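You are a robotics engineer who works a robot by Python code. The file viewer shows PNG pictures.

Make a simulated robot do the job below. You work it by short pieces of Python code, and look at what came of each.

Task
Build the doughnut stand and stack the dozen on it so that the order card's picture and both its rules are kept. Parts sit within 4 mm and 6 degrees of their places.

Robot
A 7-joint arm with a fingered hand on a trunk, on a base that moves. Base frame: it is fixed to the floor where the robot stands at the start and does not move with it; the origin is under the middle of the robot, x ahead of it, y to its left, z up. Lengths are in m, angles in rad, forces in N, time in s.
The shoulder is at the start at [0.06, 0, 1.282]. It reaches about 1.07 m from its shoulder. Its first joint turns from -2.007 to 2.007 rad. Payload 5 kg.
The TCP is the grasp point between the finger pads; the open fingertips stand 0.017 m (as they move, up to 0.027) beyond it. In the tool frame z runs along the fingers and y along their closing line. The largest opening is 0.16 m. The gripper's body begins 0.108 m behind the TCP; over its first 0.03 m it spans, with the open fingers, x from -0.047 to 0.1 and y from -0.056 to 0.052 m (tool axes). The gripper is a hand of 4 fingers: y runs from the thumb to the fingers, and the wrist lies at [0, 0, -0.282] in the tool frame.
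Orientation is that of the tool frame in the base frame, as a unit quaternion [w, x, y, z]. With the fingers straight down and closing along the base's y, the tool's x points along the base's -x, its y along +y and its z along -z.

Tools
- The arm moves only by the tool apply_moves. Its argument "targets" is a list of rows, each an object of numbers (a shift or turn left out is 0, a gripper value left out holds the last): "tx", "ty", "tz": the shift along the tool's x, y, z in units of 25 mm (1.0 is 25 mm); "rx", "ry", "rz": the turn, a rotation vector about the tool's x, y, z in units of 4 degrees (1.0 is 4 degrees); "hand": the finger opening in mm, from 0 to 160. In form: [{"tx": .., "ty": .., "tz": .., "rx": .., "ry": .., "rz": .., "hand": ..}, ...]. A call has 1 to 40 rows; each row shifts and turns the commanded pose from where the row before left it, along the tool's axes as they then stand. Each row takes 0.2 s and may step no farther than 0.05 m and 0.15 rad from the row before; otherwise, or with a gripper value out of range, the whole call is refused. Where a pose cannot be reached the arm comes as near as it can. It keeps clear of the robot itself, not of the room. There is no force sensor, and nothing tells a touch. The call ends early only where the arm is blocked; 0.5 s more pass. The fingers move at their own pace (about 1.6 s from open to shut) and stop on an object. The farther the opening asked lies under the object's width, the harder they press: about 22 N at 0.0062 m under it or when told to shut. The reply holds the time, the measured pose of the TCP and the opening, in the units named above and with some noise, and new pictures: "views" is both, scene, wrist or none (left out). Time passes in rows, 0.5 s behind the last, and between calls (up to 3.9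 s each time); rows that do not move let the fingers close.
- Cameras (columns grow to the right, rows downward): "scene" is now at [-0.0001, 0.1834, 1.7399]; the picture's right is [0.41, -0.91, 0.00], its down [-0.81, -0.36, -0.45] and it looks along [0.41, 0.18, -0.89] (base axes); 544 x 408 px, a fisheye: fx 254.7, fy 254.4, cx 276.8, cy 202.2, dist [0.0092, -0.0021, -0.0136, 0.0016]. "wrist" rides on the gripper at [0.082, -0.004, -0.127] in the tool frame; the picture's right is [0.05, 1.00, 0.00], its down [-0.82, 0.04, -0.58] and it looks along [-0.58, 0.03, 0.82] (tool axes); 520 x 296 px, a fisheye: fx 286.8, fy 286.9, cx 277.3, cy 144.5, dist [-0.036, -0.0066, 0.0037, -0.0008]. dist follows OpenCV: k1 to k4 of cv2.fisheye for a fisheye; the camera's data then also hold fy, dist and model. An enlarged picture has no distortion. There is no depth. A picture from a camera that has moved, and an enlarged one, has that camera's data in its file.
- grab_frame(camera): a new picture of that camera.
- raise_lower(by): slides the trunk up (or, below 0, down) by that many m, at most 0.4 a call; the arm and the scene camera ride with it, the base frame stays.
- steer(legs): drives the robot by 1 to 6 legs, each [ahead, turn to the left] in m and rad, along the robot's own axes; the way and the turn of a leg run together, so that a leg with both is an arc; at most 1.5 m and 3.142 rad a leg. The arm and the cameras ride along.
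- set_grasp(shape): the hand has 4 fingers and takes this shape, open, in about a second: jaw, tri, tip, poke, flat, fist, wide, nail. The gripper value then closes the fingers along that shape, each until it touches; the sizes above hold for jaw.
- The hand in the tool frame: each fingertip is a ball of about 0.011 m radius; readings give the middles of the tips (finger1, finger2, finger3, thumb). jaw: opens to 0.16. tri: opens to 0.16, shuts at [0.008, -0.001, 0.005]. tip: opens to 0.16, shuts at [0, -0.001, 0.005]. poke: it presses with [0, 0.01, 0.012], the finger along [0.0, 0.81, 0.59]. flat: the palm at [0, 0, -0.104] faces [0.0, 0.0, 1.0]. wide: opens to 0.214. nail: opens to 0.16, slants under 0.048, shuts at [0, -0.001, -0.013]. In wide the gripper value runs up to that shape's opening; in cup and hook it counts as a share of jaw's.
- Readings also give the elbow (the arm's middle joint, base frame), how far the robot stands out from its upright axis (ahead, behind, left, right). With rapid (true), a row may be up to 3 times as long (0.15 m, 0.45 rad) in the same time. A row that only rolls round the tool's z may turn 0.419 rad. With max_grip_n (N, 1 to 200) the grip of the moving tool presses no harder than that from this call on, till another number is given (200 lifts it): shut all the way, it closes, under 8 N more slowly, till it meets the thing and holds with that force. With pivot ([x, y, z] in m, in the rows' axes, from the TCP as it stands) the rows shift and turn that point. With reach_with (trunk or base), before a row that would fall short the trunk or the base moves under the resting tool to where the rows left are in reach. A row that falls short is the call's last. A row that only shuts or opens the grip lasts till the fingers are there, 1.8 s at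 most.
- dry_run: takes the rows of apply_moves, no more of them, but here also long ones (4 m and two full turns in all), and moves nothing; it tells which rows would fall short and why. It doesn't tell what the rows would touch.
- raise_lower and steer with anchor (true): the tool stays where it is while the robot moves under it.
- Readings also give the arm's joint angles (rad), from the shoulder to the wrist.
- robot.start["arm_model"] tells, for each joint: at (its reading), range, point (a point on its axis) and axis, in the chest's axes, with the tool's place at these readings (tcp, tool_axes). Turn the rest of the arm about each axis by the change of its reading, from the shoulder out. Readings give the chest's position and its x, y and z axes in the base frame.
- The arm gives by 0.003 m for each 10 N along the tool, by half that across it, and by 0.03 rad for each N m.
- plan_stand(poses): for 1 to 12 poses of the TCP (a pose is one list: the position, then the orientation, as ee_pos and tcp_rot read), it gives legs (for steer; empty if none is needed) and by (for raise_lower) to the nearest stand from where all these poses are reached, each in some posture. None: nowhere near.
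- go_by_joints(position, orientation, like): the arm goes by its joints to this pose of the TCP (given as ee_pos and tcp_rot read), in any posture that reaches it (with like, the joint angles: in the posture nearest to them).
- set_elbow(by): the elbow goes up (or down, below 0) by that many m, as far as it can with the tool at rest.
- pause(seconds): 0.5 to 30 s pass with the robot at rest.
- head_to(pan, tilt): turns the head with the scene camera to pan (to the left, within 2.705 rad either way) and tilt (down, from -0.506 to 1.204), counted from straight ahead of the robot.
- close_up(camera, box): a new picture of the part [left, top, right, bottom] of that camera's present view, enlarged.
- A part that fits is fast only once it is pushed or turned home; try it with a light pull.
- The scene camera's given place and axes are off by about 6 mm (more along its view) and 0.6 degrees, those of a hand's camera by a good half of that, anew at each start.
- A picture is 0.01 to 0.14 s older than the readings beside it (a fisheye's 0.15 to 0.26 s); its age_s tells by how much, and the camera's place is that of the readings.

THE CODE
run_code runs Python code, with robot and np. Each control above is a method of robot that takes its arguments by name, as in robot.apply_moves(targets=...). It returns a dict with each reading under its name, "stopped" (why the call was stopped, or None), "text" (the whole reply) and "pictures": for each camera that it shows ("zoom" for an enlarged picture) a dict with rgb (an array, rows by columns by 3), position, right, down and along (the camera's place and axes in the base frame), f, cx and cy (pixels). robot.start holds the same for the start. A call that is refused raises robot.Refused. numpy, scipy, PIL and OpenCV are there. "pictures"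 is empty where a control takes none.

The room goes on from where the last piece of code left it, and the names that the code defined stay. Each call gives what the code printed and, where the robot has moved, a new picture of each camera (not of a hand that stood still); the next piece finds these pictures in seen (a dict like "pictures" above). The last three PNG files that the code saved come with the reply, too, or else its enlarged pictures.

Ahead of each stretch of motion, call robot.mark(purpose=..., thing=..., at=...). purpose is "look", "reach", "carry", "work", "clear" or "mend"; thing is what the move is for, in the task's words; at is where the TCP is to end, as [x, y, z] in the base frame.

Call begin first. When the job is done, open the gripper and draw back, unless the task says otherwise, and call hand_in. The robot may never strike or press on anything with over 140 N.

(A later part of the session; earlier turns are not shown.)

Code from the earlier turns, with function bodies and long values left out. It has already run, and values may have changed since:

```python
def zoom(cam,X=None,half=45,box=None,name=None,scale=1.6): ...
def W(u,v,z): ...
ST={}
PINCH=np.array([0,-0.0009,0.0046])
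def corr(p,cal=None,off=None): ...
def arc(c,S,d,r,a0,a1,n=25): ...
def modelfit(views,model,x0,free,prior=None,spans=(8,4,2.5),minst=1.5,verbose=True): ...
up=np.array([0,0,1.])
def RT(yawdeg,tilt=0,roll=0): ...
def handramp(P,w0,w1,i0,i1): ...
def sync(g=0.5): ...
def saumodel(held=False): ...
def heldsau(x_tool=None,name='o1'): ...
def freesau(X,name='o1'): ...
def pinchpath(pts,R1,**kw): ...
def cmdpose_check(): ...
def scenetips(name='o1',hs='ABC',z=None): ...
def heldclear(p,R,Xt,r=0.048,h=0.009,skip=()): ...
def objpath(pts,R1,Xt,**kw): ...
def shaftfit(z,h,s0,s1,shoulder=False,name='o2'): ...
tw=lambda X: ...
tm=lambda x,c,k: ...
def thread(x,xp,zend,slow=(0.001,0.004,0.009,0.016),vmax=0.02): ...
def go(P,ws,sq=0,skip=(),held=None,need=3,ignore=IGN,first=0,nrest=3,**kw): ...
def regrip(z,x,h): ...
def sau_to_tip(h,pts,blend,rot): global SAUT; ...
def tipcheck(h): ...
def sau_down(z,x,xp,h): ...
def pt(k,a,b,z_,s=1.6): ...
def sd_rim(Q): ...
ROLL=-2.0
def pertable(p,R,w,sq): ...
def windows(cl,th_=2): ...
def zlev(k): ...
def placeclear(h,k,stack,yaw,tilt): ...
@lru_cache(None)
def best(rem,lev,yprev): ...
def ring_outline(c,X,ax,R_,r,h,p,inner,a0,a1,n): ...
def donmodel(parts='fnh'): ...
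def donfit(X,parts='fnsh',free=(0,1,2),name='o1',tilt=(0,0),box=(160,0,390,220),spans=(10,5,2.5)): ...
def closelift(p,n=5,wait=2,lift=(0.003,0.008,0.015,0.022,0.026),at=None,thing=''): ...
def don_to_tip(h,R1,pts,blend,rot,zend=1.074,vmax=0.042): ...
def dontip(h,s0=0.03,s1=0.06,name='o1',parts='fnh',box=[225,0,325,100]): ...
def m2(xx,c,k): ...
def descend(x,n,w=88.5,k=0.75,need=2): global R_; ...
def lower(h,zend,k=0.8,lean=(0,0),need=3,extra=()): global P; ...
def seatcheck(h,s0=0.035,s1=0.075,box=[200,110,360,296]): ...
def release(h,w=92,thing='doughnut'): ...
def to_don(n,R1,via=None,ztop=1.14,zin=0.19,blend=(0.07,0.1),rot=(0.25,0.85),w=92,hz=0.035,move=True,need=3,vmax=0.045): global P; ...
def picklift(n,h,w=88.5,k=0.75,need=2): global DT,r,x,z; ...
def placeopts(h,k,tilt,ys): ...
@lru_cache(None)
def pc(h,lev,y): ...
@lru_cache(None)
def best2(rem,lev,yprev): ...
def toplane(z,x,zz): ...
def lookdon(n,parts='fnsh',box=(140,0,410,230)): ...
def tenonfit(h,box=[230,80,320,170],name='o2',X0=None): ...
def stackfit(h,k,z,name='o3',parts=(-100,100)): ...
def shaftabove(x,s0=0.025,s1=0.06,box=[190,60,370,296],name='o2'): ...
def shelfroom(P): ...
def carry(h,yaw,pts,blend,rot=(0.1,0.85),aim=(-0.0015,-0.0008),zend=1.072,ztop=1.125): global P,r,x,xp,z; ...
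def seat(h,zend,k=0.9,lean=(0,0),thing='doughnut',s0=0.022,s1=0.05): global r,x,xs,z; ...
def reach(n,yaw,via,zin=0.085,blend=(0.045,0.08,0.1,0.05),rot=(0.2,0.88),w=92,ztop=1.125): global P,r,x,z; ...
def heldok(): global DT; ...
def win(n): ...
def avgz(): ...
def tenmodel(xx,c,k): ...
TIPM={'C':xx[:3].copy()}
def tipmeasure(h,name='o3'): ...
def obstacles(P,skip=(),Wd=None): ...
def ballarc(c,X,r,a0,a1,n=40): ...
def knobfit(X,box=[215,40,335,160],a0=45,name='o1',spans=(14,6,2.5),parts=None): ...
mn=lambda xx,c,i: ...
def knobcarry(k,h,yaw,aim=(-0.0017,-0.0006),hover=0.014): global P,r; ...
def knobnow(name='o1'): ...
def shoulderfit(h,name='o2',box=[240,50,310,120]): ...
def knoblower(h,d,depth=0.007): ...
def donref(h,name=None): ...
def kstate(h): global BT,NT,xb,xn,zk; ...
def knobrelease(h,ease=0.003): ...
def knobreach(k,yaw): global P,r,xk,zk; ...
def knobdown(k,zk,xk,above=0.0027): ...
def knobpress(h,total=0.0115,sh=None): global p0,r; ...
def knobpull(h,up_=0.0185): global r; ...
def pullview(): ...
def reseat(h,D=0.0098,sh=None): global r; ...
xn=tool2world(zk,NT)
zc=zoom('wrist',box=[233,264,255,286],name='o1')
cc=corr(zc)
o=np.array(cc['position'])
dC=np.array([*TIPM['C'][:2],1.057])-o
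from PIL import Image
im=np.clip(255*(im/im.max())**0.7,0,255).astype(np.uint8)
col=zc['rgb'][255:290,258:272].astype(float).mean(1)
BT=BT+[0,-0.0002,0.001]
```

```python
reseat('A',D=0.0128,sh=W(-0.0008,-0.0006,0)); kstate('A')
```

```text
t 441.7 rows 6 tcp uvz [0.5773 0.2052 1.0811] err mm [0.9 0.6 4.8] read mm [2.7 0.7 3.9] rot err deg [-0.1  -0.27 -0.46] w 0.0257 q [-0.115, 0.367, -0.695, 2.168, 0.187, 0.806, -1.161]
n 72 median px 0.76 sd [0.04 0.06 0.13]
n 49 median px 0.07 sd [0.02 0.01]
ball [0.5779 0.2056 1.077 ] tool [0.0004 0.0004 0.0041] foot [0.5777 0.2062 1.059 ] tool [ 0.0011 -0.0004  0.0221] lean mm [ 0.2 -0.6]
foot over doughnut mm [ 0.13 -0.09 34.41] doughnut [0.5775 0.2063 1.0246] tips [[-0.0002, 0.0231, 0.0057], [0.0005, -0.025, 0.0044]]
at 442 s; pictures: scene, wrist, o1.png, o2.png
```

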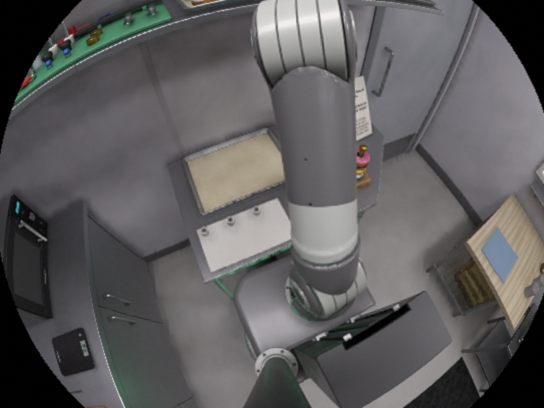

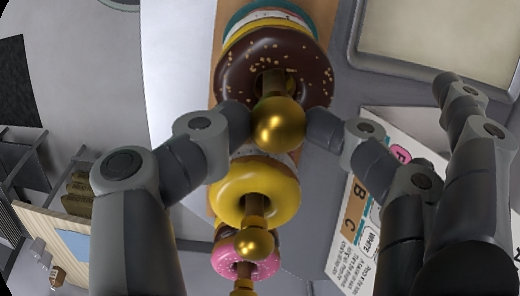

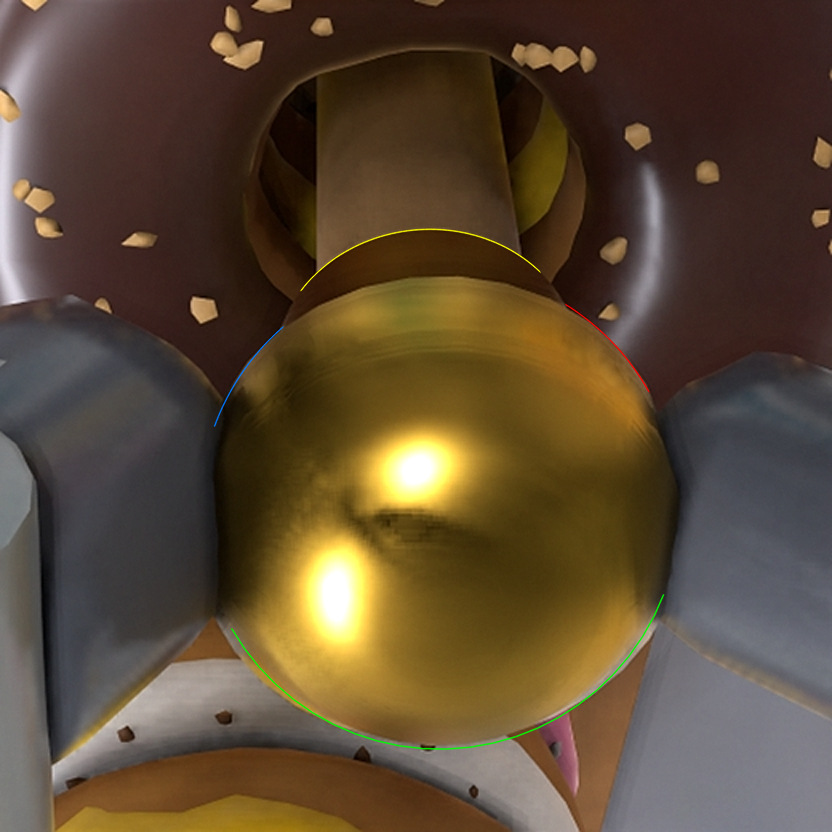

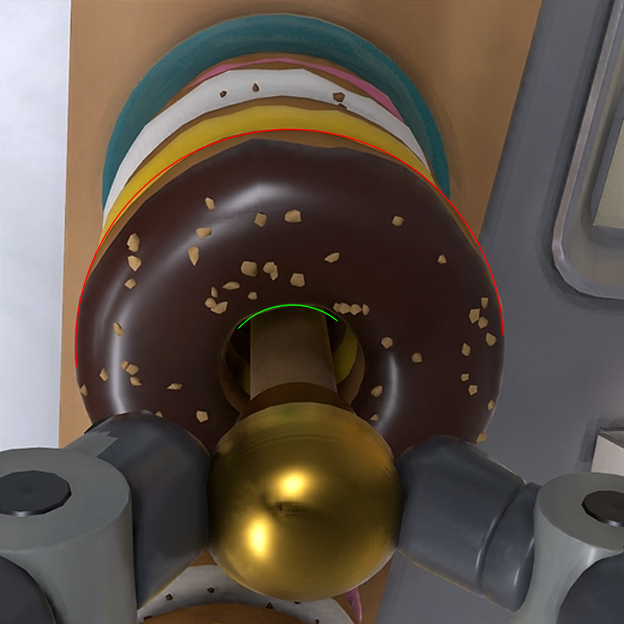

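```python
knobrelease('A',0.003)
pin=ST['cp']+ST['cR']@PINCH; E=W(0.51,0.56,1.12)
P=pinchpath([[pin[0],pin[1],1.135],E],RT(-86,16,ROLL),vmax=0.045,wmax=0.145,blend=[0.03],rot=(0.2,1.0))
ws=[46 if (p+R@PINCH)[2]<1.11 and i<5 else 110 for i,(p,R) in enumerate(P)]
robot.mark(purpose='clear',thing='draw back from the finished doughnut stand',at=[float(a) for a in P[-1][0]])
r=go(P,ws,nrest=2)
zs2=zoom('scene',X=W(0.576,0.10,1.0),half=45,name='o1')
zw=zoom('wrist',X=W(0.575,0.11,1.01),half=48,name='o2')
zcard=zoom('scene',X=W(0.76,-0.08,1.03),half=50,name='o3')
```

```text
t 442.8 rows 3 tcp uvz [0.5775 0.2053 1.0801] err mm [1.1 0.7 0.8] read mm [-0.2  0.  -0.7] rot err deg [ 0.05 -0.21 -0.4 ] w 0.0452 q [-0.115, 0.367, -0.695, 2.169, 0.187, 0.808, -1.159]
[[0.0006, 0.033, 0.0065], [0.0001, -0.0345, 0.0036]]
rows 13 least room [((5.6, 'finger', 'capA'), 0), ((12.2, 'finger', 'capA'), 1), ((55.3, 'finger', 'capA'), 2)]
t 446.3 rows 15 tcp uvz [0.5086 0.5618 1.1235] err mm [-2.1  0.5 -0.9] read mm [-2.   1.1 -0.4] rot err deg [-0.02  0.02 -0.53] w 0.1107 q [-0.892, 0.106, -0.239, 2.318, -0.574, 1.009, 0.49]
at 446 s; pictures: scene, wrist, o1.png, o2.png, o3.png
```

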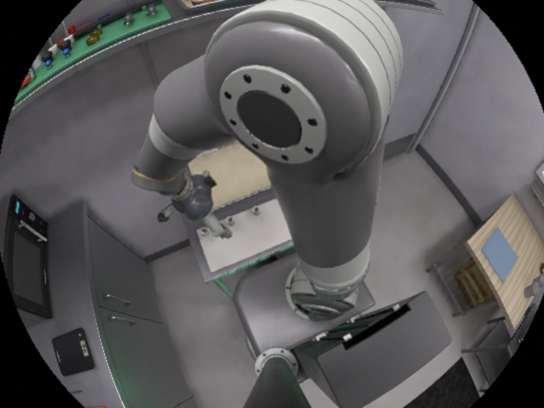

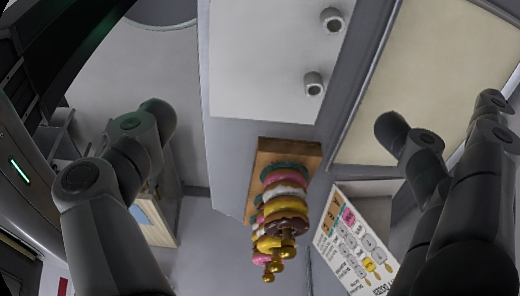

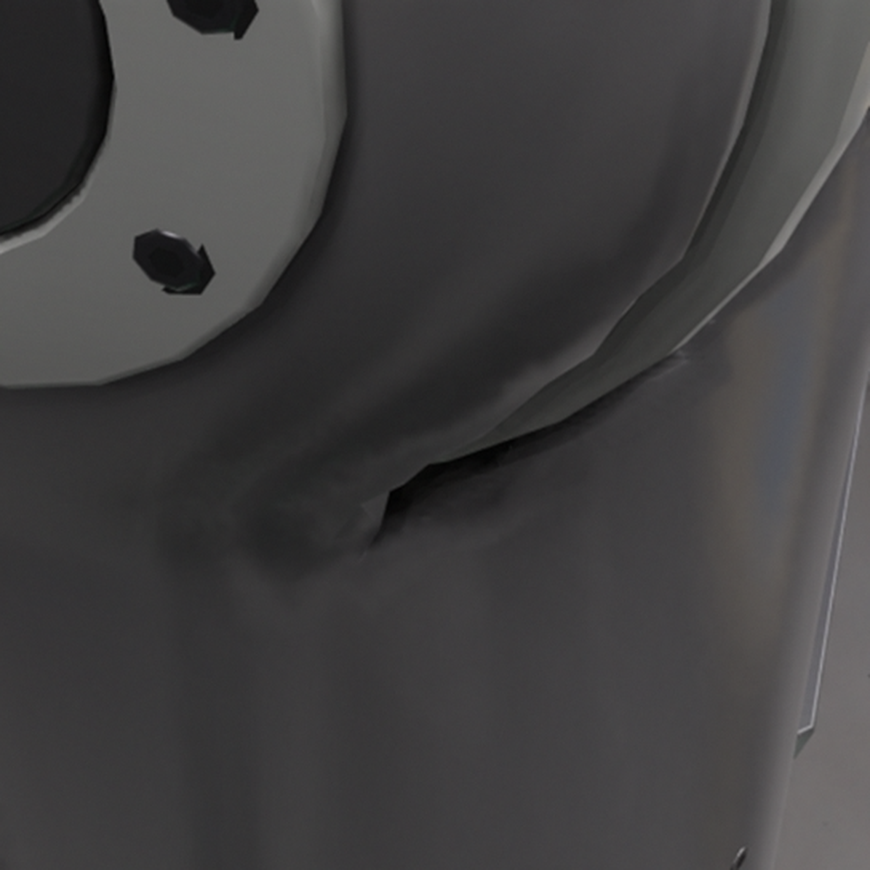

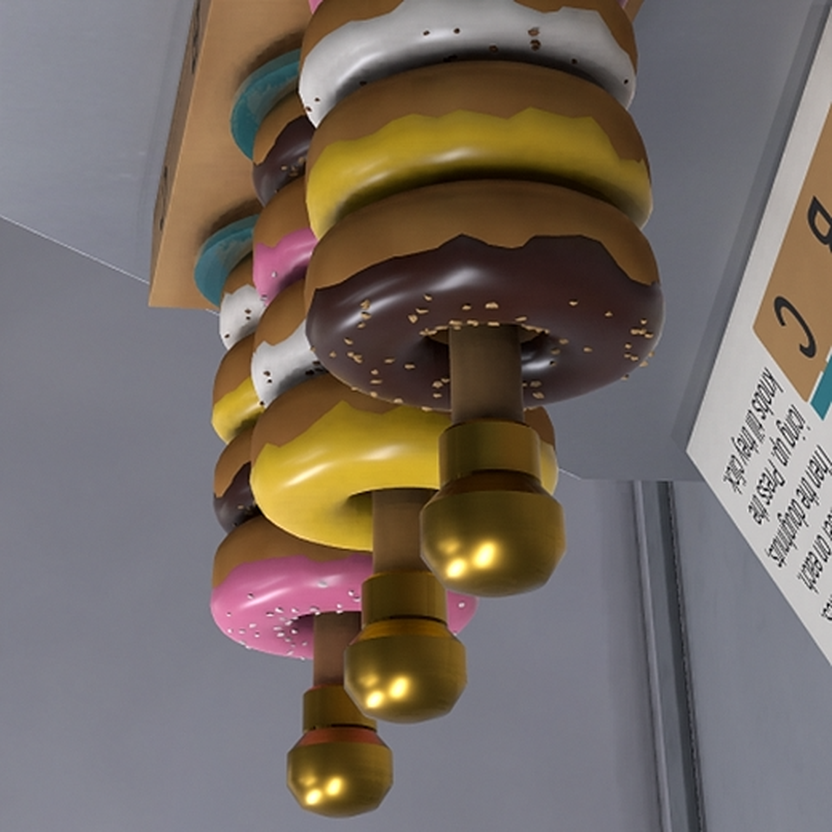

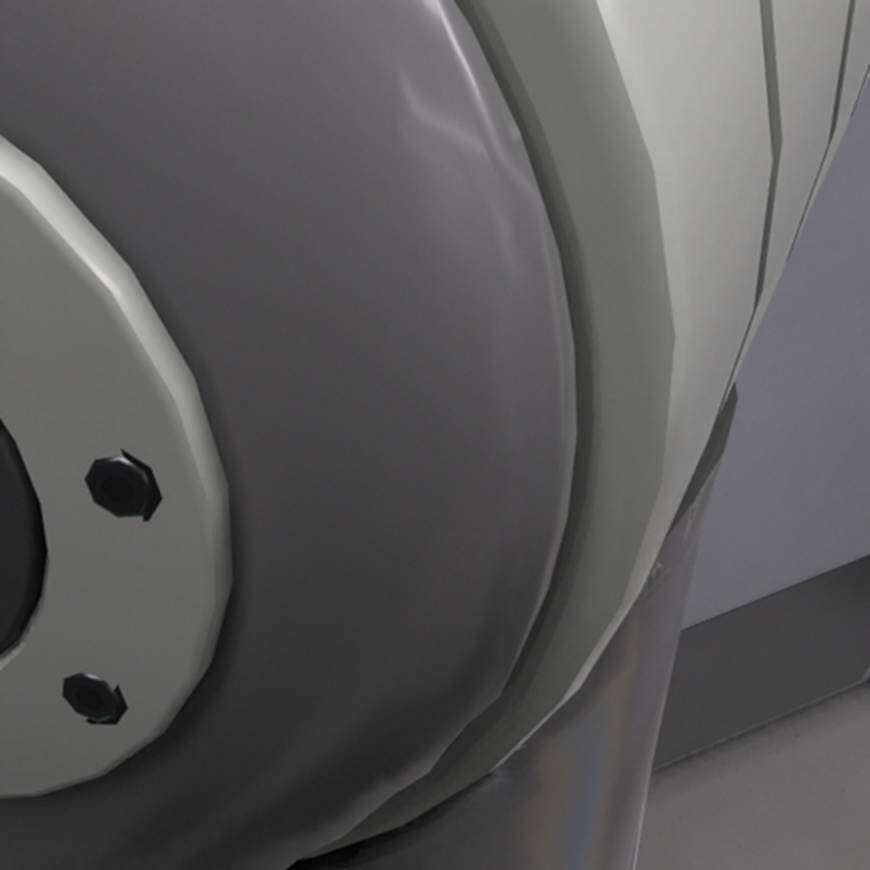

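```python
def rot180(z,name,s=1.6):
    im=Image.fromarray(z['rgb'][::-1,::-1].copy()); im.resize((int(im.width*s),int(im.height*s)),Image.BICUBIC).save(name+'.png')
rot180(zoom('wrist',box=[252,234,304,286]),'o1')
rot180(zoom('wrist',box=[205,130,365,290]),'o2')
rot180(zoom('wrist',box=[300,176,420,296]),'o3')
zz=zoom('wrist',box=[252,234,304,286]); c=corr(zz)
for h in 'ABC':
    m=lambda xx,c,k:[arc(c,xx[:3],up,0.0112,-50,50,30)]
    xx=modelfit([(zz,c)],m,[*TIPM[h][:2],1.057],[2],spans=(12,5,2.5),verbose=False); print(h,'collar foot z',xx[2].round(4))
```

```text
A collar foot z 1.0568
B collar foot z 1.0559
C collar foot z 1.0565
at 446 s; pictures: o1.png, o2.png, o3.png
```

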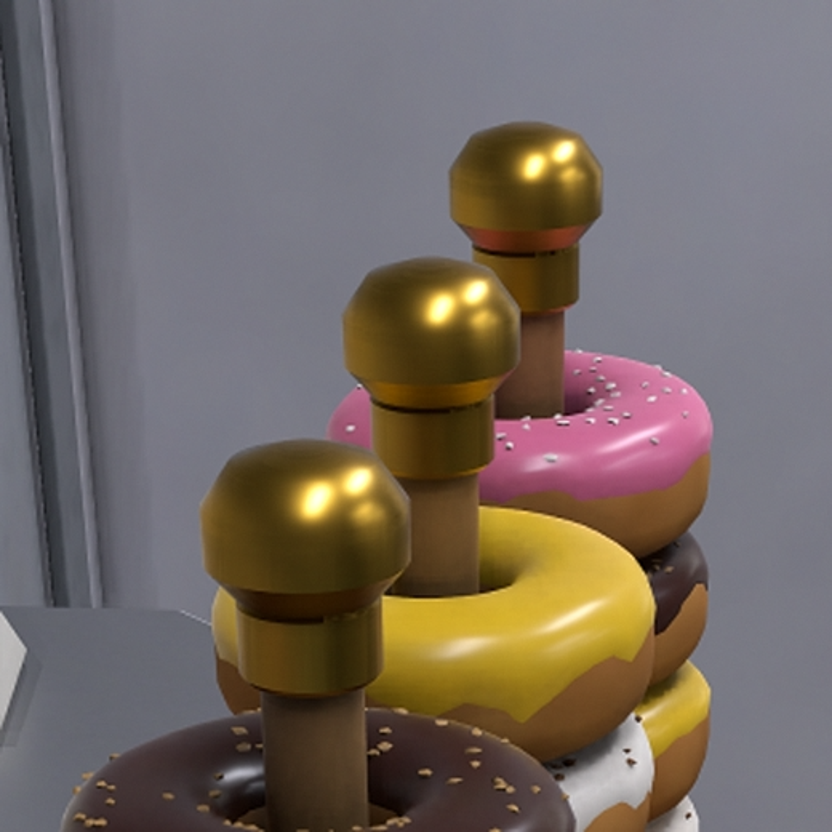

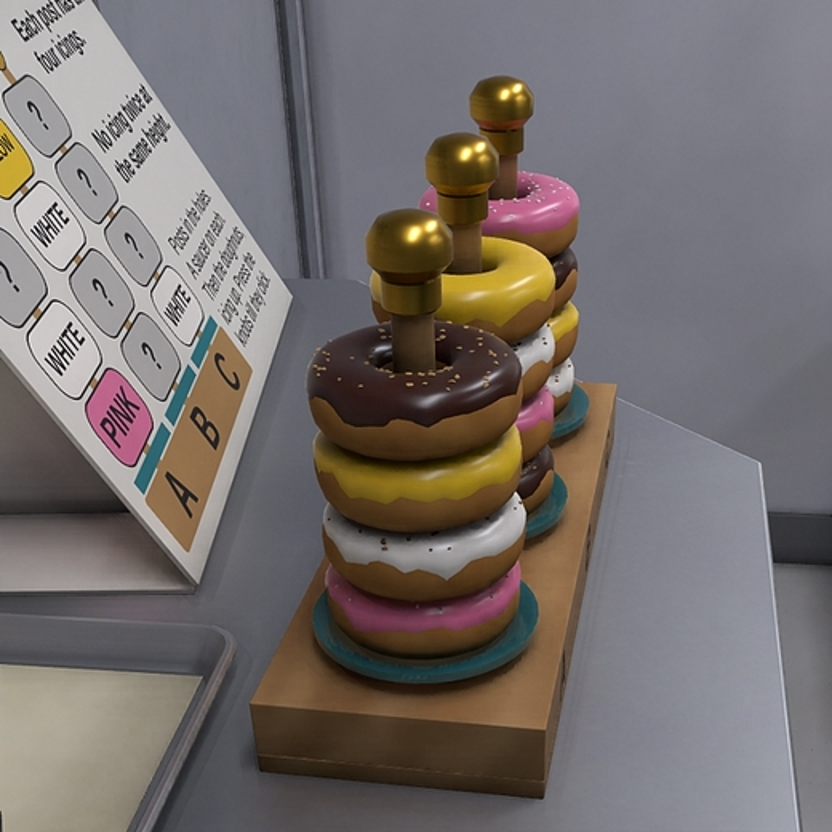

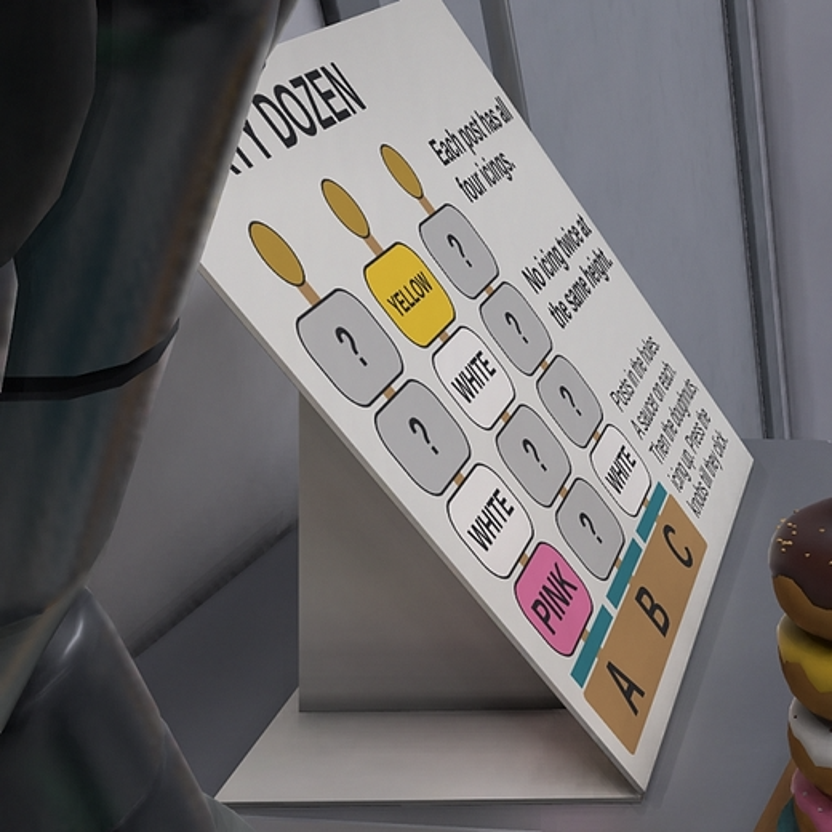

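Request:
hand_in()

```text
Handed in.
```

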